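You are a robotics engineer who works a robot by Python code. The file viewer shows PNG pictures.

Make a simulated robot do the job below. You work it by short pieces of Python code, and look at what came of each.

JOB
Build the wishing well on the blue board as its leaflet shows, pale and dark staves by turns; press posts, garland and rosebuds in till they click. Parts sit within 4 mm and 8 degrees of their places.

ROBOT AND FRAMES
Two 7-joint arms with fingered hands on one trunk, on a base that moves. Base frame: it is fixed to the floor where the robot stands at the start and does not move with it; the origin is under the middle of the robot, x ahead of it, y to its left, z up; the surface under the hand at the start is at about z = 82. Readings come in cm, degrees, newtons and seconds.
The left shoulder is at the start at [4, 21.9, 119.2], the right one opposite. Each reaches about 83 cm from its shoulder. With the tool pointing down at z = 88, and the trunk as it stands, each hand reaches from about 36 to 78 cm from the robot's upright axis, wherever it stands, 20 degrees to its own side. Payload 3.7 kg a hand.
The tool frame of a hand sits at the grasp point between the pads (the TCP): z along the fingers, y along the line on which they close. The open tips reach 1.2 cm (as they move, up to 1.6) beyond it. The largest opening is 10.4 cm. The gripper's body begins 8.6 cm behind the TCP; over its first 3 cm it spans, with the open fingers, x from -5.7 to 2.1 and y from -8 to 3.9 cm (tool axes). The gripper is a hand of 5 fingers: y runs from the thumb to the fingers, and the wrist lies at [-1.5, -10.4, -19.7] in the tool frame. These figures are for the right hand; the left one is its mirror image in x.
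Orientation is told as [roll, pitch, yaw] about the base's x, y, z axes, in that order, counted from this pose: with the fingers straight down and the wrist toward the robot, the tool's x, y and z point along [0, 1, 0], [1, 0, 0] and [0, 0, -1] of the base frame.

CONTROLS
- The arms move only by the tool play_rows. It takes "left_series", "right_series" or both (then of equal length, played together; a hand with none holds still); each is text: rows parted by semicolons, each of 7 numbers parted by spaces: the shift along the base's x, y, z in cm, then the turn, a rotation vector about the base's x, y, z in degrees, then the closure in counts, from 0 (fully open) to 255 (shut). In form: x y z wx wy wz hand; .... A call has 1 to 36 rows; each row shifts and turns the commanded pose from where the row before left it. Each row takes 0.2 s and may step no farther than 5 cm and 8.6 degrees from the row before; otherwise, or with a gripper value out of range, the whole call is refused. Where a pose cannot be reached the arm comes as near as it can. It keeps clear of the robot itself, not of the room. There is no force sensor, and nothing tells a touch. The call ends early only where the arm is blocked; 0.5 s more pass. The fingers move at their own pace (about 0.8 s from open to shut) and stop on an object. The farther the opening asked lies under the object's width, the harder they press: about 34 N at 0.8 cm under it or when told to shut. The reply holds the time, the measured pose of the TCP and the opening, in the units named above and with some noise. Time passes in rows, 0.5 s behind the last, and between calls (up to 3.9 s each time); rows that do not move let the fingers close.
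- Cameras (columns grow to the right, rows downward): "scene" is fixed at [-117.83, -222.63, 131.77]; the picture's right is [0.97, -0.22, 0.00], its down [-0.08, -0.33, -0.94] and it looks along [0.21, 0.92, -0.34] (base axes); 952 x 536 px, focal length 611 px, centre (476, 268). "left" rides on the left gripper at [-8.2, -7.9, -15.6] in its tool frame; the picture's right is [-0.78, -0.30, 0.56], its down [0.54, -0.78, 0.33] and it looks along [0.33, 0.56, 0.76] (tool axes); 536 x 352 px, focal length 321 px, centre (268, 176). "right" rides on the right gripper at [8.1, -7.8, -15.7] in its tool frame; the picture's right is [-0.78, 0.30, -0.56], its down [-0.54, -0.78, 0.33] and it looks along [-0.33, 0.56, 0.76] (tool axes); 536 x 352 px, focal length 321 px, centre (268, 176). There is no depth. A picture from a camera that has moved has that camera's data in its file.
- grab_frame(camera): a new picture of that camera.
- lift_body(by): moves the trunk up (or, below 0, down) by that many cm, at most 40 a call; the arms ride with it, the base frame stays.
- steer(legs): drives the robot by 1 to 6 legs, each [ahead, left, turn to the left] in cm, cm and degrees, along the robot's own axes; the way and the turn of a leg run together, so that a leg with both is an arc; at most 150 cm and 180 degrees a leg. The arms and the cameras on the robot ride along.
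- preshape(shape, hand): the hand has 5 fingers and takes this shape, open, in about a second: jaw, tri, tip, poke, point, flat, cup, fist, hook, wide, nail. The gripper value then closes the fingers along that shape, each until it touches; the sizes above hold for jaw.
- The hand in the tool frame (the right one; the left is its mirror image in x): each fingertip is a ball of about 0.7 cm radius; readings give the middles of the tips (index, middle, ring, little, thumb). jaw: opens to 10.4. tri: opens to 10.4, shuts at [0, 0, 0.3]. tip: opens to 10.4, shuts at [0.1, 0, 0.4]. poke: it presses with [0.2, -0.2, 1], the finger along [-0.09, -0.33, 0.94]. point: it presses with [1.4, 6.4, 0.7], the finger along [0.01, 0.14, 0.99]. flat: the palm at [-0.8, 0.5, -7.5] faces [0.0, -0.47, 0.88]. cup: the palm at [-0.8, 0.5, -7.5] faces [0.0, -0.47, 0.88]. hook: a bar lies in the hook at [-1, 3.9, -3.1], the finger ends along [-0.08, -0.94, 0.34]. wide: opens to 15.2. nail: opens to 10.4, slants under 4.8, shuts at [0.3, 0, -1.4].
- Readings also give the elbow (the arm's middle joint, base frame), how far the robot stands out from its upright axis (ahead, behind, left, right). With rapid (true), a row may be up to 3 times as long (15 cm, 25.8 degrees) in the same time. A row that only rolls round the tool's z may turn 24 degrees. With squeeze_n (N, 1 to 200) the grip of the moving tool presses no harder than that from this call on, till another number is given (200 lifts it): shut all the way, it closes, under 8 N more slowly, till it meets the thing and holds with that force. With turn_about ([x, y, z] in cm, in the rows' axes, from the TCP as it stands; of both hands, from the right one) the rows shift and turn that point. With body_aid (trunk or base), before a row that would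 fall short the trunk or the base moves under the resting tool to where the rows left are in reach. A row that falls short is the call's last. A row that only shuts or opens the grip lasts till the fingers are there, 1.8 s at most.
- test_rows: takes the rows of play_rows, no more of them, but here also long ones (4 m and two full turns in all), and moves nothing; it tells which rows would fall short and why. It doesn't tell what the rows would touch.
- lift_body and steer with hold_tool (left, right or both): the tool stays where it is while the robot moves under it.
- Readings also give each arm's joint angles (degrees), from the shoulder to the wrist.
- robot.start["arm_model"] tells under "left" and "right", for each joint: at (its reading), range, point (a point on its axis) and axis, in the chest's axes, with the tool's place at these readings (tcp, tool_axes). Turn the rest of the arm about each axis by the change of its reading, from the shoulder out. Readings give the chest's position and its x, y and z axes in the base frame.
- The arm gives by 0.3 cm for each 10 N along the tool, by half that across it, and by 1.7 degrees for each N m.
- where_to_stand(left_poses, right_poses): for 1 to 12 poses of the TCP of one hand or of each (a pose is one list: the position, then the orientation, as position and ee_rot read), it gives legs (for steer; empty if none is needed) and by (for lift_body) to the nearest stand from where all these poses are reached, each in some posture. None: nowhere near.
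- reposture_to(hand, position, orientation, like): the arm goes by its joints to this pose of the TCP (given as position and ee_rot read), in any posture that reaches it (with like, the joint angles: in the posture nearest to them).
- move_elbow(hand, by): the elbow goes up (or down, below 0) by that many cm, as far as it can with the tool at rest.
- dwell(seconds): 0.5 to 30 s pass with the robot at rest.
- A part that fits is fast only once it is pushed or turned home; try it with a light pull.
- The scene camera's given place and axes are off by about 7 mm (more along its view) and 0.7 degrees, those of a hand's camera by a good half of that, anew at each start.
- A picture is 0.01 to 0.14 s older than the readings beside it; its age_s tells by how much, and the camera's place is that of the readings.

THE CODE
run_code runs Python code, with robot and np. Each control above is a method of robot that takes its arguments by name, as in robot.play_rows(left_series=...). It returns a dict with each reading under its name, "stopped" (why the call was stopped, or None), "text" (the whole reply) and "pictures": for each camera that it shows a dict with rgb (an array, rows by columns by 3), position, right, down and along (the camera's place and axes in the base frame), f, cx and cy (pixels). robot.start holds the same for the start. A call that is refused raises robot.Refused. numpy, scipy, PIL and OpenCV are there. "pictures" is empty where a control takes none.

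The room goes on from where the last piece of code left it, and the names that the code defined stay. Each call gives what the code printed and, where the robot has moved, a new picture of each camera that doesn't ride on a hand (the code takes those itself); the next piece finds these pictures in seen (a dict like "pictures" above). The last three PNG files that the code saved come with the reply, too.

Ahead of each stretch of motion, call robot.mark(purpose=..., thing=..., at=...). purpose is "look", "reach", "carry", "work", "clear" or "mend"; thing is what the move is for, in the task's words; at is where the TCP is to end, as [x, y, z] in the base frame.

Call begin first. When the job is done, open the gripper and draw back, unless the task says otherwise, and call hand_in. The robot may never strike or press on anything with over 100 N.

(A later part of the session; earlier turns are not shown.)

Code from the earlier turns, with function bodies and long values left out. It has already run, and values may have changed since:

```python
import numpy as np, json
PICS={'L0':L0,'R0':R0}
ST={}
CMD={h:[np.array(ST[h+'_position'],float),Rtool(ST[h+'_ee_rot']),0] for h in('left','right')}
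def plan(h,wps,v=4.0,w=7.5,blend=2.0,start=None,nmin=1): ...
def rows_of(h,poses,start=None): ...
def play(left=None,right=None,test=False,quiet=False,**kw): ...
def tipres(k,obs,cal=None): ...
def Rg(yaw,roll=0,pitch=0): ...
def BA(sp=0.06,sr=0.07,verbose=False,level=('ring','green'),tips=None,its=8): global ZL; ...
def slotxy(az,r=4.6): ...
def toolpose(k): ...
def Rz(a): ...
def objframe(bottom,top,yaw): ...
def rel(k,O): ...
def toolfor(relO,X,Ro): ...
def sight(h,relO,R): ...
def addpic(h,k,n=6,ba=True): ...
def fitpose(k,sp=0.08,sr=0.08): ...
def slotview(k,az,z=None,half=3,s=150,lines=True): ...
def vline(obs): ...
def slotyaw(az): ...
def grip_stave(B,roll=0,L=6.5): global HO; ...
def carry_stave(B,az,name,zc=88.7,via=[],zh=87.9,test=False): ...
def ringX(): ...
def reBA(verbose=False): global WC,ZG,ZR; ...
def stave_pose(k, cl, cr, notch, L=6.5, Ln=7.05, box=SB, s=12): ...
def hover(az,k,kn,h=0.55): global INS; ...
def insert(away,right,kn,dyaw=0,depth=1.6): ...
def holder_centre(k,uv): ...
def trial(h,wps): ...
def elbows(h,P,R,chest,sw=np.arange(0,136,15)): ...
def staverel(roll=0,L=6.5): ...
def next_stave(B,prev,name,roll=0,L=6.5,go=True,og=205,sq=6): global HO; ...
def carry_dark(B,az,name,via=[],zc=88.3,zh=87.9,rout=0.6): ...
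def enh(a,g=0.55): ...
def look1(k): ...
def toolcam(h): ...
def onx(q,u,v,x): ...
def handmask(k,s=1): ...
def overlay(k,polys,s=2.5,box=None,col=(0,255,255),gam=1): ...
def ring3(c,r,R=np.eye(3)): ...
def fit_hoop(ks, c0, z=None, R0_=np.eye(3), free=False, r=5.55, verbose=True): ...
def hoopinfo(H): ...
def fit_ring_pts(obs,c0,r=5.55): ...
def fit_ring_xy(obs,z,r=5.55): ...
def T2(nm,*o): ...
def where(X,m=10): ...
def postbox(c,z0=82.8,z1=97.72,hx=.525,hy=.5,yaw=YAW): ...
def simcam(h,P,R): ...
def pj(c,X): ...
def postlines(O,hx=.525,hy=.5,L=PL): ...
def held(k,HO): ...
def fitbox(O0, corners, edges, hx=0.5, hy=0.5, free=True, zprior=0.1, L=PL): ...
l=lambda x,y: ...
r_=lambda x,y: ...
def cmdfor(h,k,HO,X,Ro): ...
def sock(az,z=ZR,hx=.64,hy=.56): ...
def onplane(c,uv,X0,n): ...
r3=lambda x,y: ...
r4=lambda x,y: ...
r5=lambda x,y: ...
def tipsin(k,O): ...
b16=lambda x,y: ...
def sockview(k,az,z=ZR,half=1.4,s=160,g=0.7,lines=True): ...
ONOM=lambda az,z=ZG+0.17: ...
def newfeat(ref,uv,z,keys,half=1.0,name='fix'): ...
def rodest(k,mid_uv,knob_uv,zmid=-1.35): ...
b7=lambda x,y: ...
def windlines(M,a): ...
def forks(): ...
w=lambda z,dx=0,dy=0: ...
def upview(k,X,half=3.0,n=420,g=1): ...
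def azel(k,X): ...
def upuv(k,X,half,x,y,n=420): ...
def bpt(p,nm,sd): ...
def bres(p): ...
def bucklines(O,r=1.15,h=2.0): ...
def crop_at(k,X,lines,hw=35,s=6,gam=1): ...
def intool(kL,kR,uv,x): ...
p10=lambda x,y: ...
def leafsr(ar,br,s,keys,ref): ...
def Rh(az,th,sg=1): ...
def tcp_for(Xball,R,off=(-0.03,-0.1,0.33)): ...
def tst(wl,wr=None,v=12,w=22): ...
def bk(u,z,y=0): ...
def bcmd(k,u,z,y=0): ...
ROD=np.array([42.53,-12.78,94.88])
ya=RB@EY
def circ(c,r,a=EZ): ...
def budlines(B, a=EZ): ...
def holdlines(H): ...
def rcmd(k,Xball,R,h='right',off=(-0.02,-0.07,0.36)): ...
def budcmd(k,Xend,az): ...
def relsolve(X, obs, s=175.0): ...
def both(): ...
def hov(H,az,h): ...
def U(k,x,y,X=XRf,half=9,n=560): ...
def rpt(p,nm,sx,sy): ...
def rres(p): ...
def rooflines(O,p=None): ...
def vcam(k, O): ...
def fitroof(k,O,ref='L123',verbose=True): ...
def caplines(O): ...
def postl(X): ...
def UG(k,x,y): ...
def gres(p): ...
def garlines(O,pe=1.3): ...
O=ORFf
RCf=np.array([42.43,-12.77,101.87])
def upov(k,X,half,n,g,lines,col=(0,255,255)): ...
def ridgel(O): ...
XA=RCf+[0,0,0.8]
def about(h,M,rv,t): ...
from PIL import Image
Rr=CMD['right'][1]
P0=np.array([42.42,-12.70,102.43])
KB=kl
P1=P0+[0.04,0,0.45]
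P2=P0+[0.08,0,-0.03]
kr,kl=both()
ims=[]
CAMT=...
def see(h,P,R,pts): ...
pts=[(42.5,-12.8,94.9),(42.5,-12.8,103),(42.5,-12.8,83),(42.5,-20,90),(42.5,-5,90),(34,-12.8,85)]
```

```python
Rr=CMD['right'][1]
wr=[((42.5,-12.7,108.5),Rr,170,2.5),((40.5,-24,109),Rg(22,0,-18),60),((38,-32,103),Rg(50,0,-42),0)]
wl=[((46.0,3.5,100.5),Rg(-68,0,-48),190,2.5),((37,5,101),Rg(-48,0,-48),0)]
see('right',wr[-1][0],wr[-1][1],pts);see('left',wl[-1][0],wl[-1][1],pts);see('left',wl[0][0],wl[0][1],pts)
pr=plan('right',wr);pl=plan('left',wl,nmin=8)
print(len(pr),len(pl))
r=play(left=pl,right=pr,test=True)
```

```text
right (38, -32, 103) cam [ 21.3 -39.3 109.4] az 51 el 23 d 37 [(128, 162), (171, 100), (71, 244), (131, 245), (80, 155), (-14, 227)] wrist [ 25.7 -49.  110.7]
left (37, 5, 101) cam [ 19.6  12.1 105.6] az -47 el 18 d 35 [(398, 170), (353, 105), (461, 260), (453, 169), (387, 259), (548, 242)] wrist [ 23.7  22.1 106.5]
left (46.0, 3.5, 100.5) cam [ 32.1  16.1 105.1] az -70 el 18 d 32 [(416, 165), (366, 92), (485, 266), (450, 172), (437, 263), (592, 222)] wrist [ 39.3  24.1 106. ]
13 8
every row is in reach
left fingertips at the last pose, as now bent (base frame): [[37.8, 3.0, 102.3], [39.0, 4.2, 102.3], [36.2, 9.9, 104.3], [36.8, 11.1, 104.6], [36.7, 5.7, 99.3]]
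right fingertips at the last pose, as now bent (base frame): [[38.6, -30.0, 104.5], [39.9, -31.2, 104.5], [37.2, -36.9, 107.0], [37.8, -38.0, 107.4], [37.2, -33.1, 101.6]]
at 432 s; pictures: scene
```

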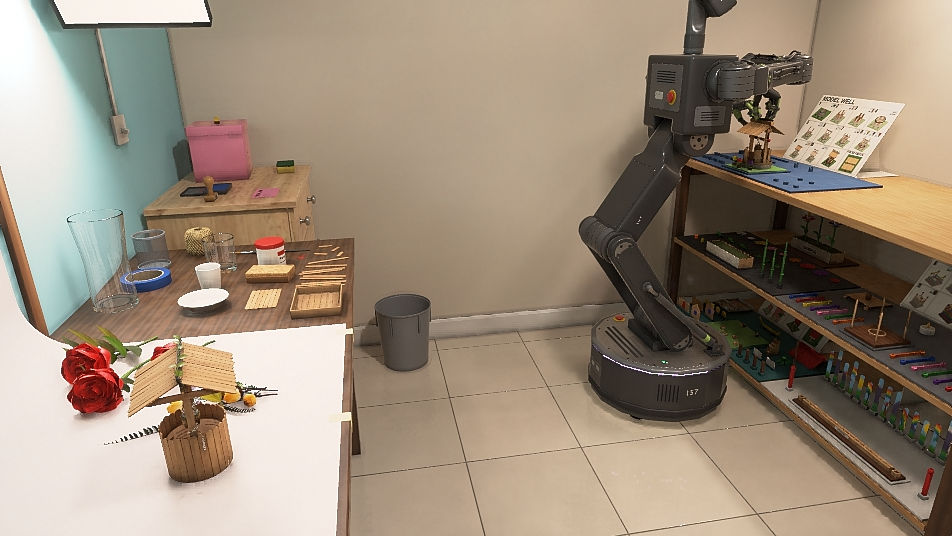

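```python
wr=[((42.5,-12.7,108.5),Rr,170,2.5),((40,-24,109),Rg(22,0,-20),60),((36,-32,102),Rg(52,0,-46),0)]
wl=[((45.0,2.2,100.3),Rg(-66,0,-48),190,2.0),((35.5,4.5,101),Rg(-48,0,-48),0)]
pr=plan('right',wr);pl=plan('left',wl,nmin=len(pr)-2)
r=robot.test_rows(left_series=rows_of('left',pl+[pl[-1]]*(len(pr)-len(pl))),right_series=rows_of('right',pr))
print(r['text'][:100])
if r['text'].startswith('every row'):
    robot.mark(purpose='clear',thing='wishing well',at=[36,-32,102])
    play(left=pl,right=pr,squeeze_n=200)
    kr,kl=both()
    Image.fromarray(enh(PICS[kr]['rgb'],0.8)).resize((1340,880),Image.LANCZOS).save('/tmp/b.png')
    Image.fromarray(enh(PICS[kl]['rgb'],0.8)).resize((1340,880),Image.LANCZOS).save('/tmp/a.png')
```

```text
every row is in reach
left fingertips at the last pose, as now bent (base frame): [[36.3, 2.5, 102.3
t 435.6 rows 13
left [ 35.88   4.27 101.09] [0.3, -48.2, -49.0] err [ 0.38 -0.23  0.09] [-0.  -0.3 -0.8] open 9.59 q [-26.2, 57.1, 32.6, 101.1, 141.0, -57.1, -78.4] elb [-6.19, 16.18, 103.75]
right [ 36.19 -31.93 102.3 ] [-0.1, -45.8, 51.5] err [0.19 0.07 0.3 ] [-0.2  0.1 -0.6] open 10.17 q [76.1, 50.7, -100.7, 134.7, -21.8, -34.5, 95.1] elb [20.26, -78.37, 113.91]
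R109 62 feat, med px 0.07 dp [-0.09 -0.01 -0.01 -0.03  0.03  0.  ] tool [ 36.27 -31.92 102.31] [  0.  -46.   51.3] -cmd [0.27 0.08 0.31]
L150 57 feat, med px 0.03 dp [-0.05  0.09 -0.03 -0.01  0.04  0.06] tool [ 35.84   4.42 101.09] [  0.4 -48.2 -49.1] -cmd [ 0.34 -0.08  0.09]
at 438 s; pictures: scene, b.png, a.png
```

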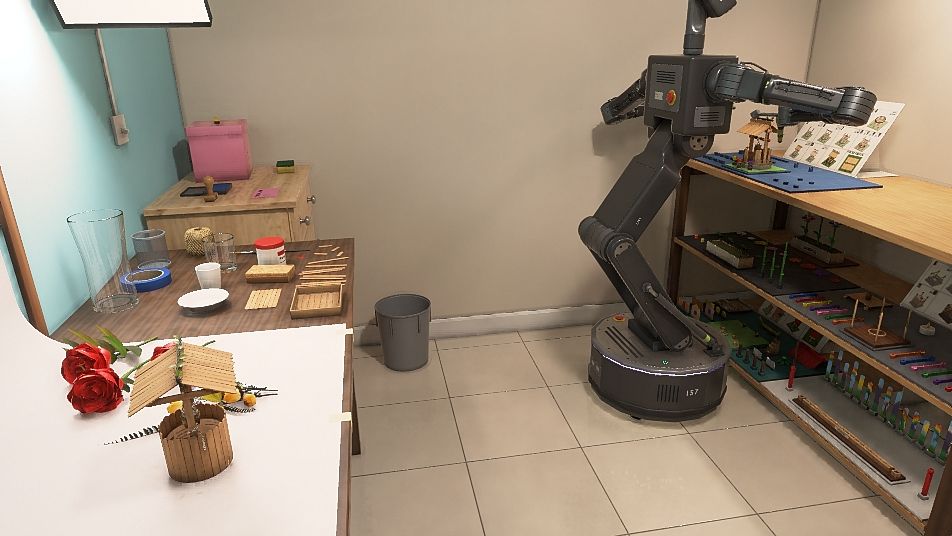

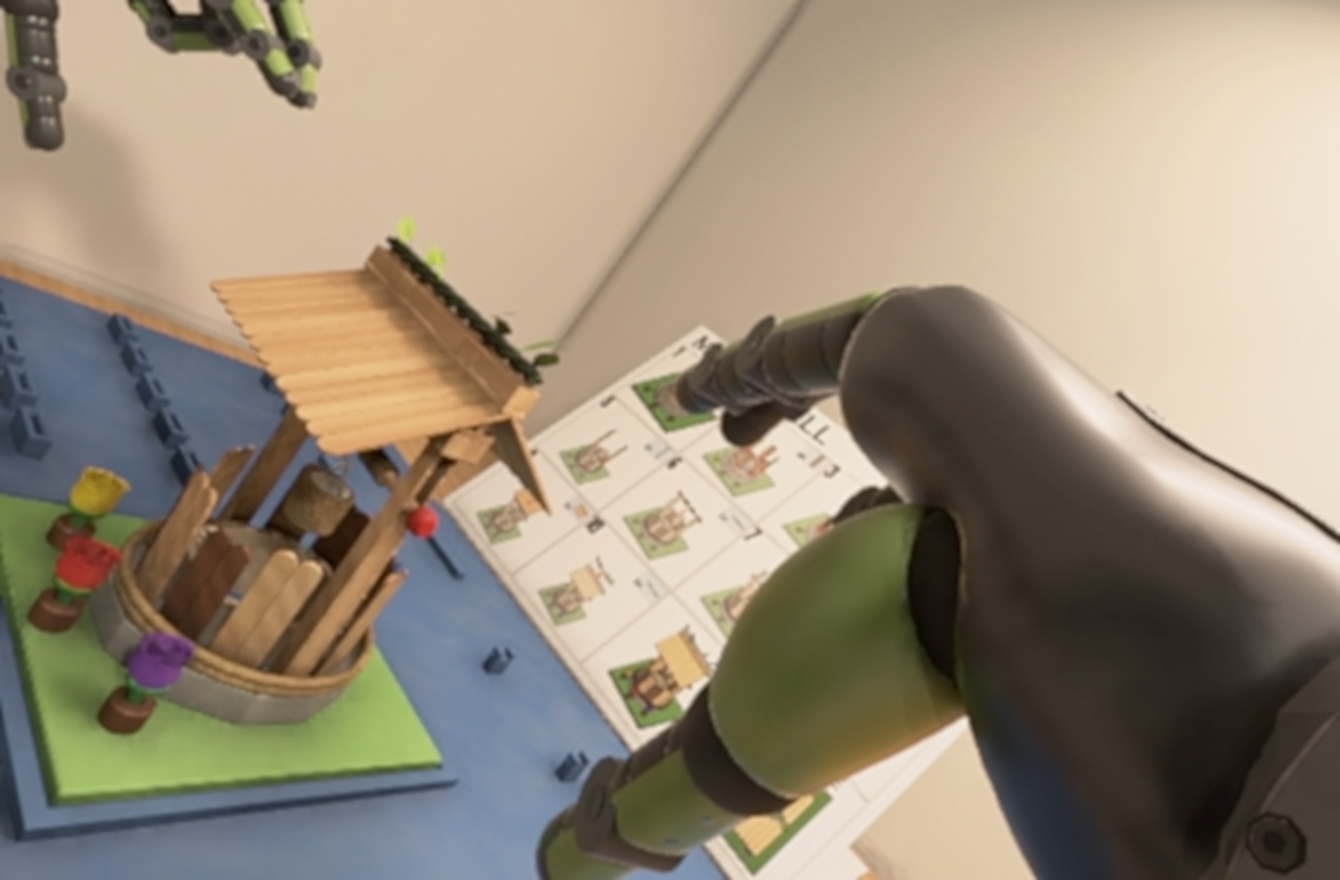

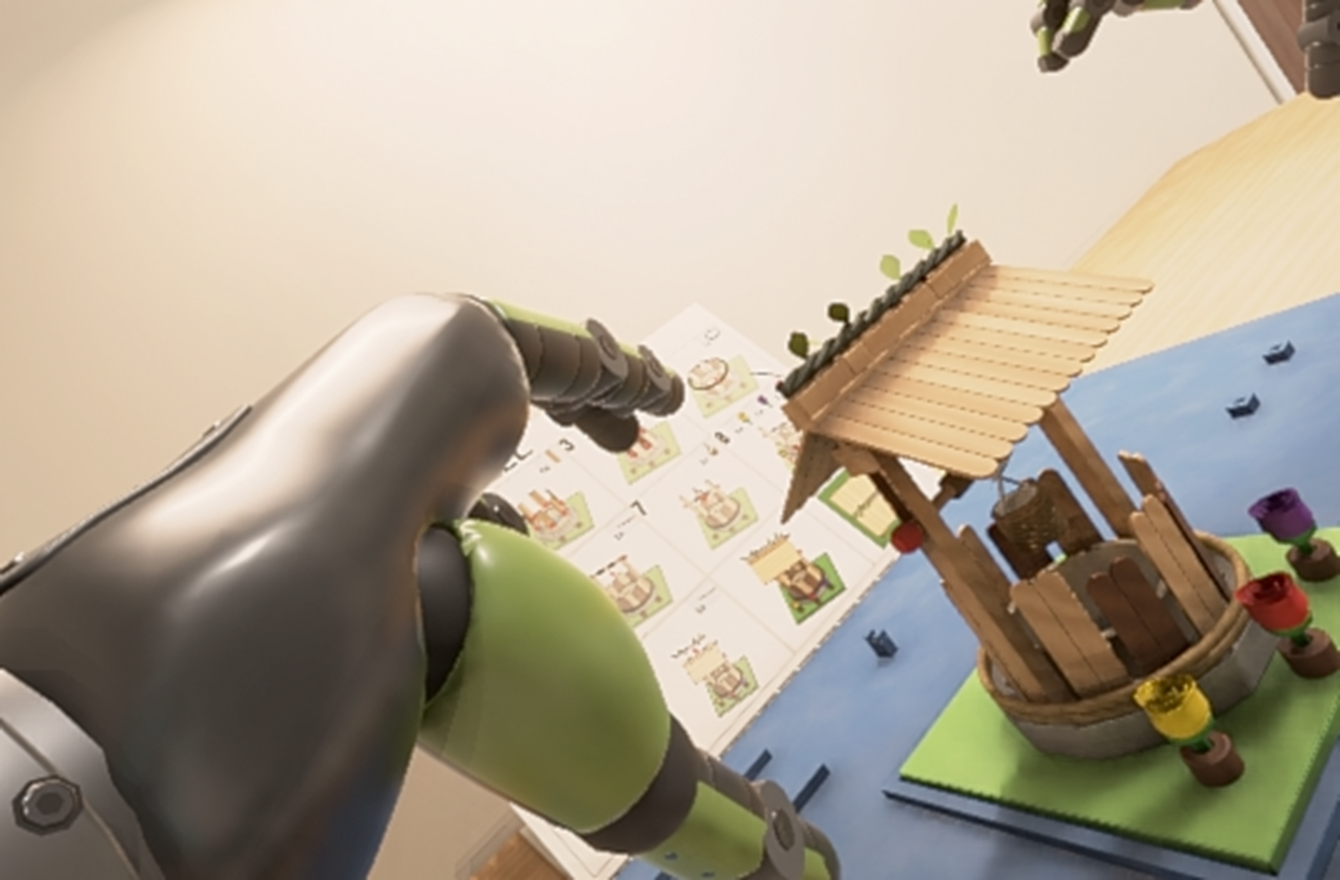

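```python
Xc=np.array([42.5,-12.78,93.0])
L=windlines(ROD,ya)+ridgel(O)[:1]
a=np.hstack([upview(k,Xc,13,750,0.7) for k in (kl,kr)])
Image.fromarray(a).save('/tmp/a.png')
b=np.hstack([upov(k,Xc+[0,0,4],8.5,750,0.6,L) for k in (kl,kr)])
Image.fromarray(b).save('/tmp/b.png')
c=np.hstack([upview(k,RCf,7,750,0.7) for k in (kl,kr)])[230:520]
Image.fromarray(c).save('/tmp/c.png')
print(ROD,ya)
```

```text
[ 42.53 -12.78  94.88] [0.04187565 0.99912283 0.        ]
at 438 s; pictures: a.png, b.png, c.png
```

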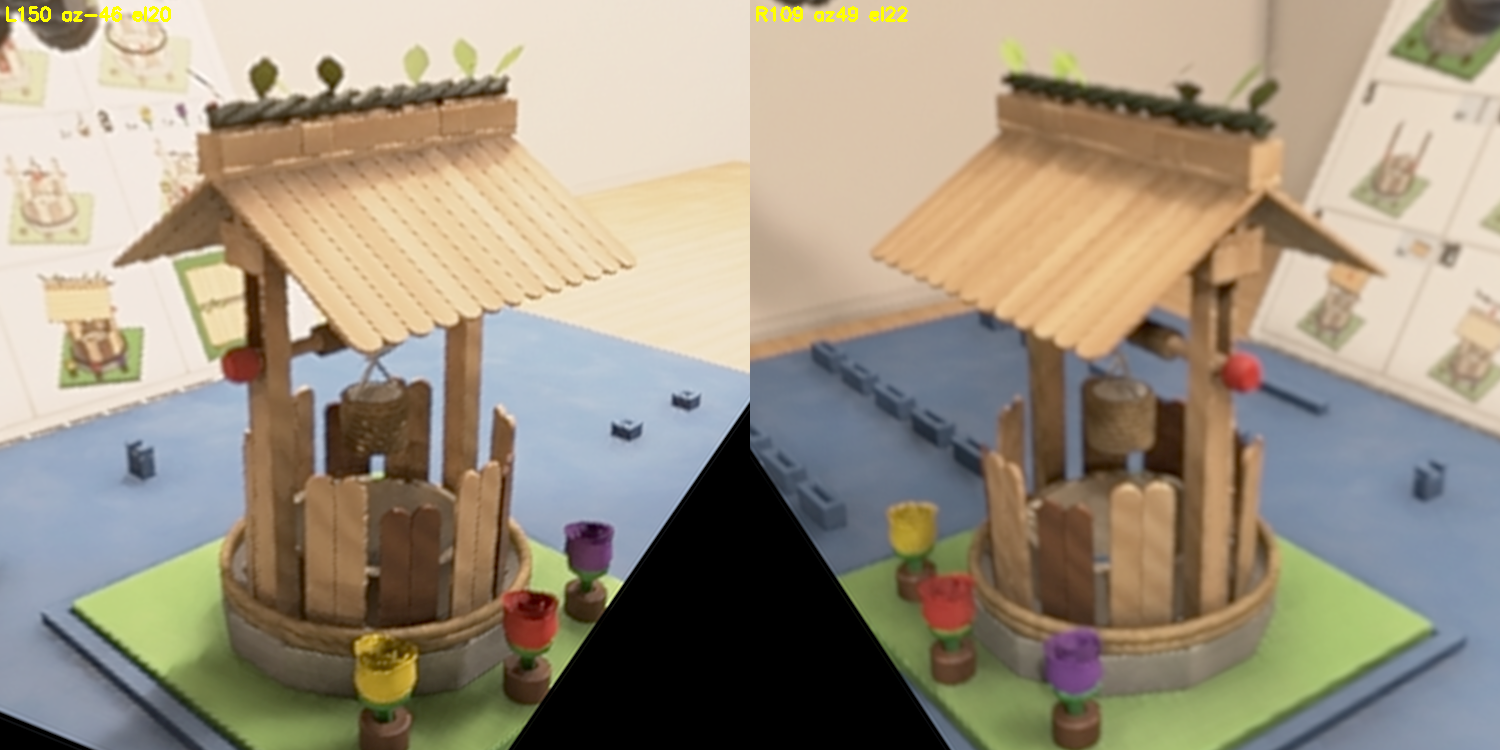

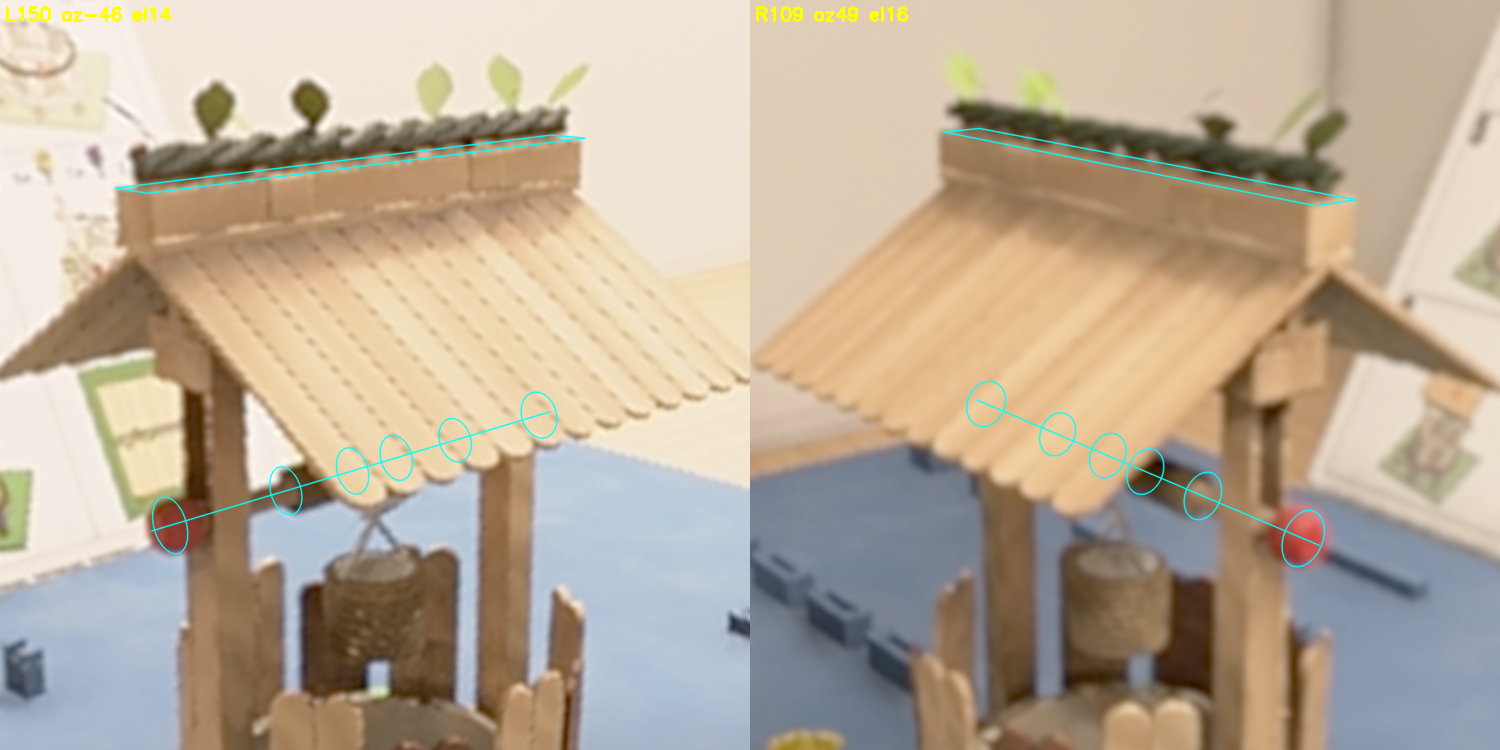

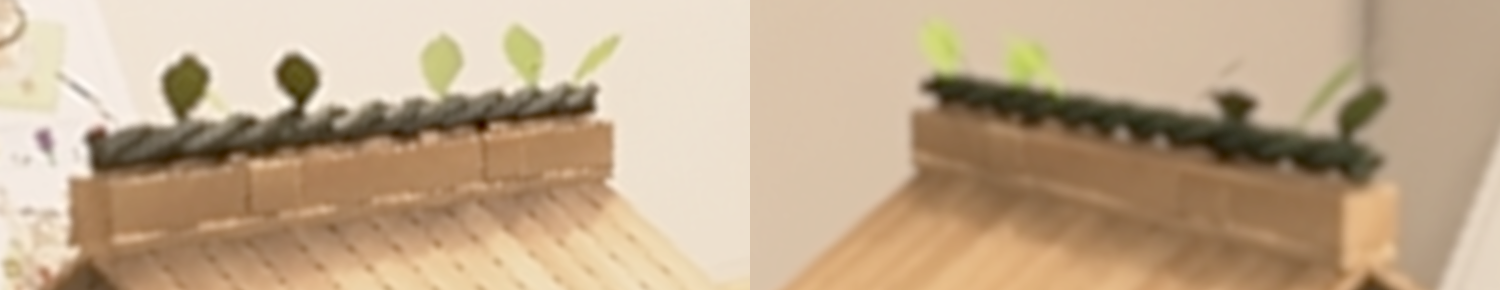

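Request:
hand_in()

```text
Handed in.
```

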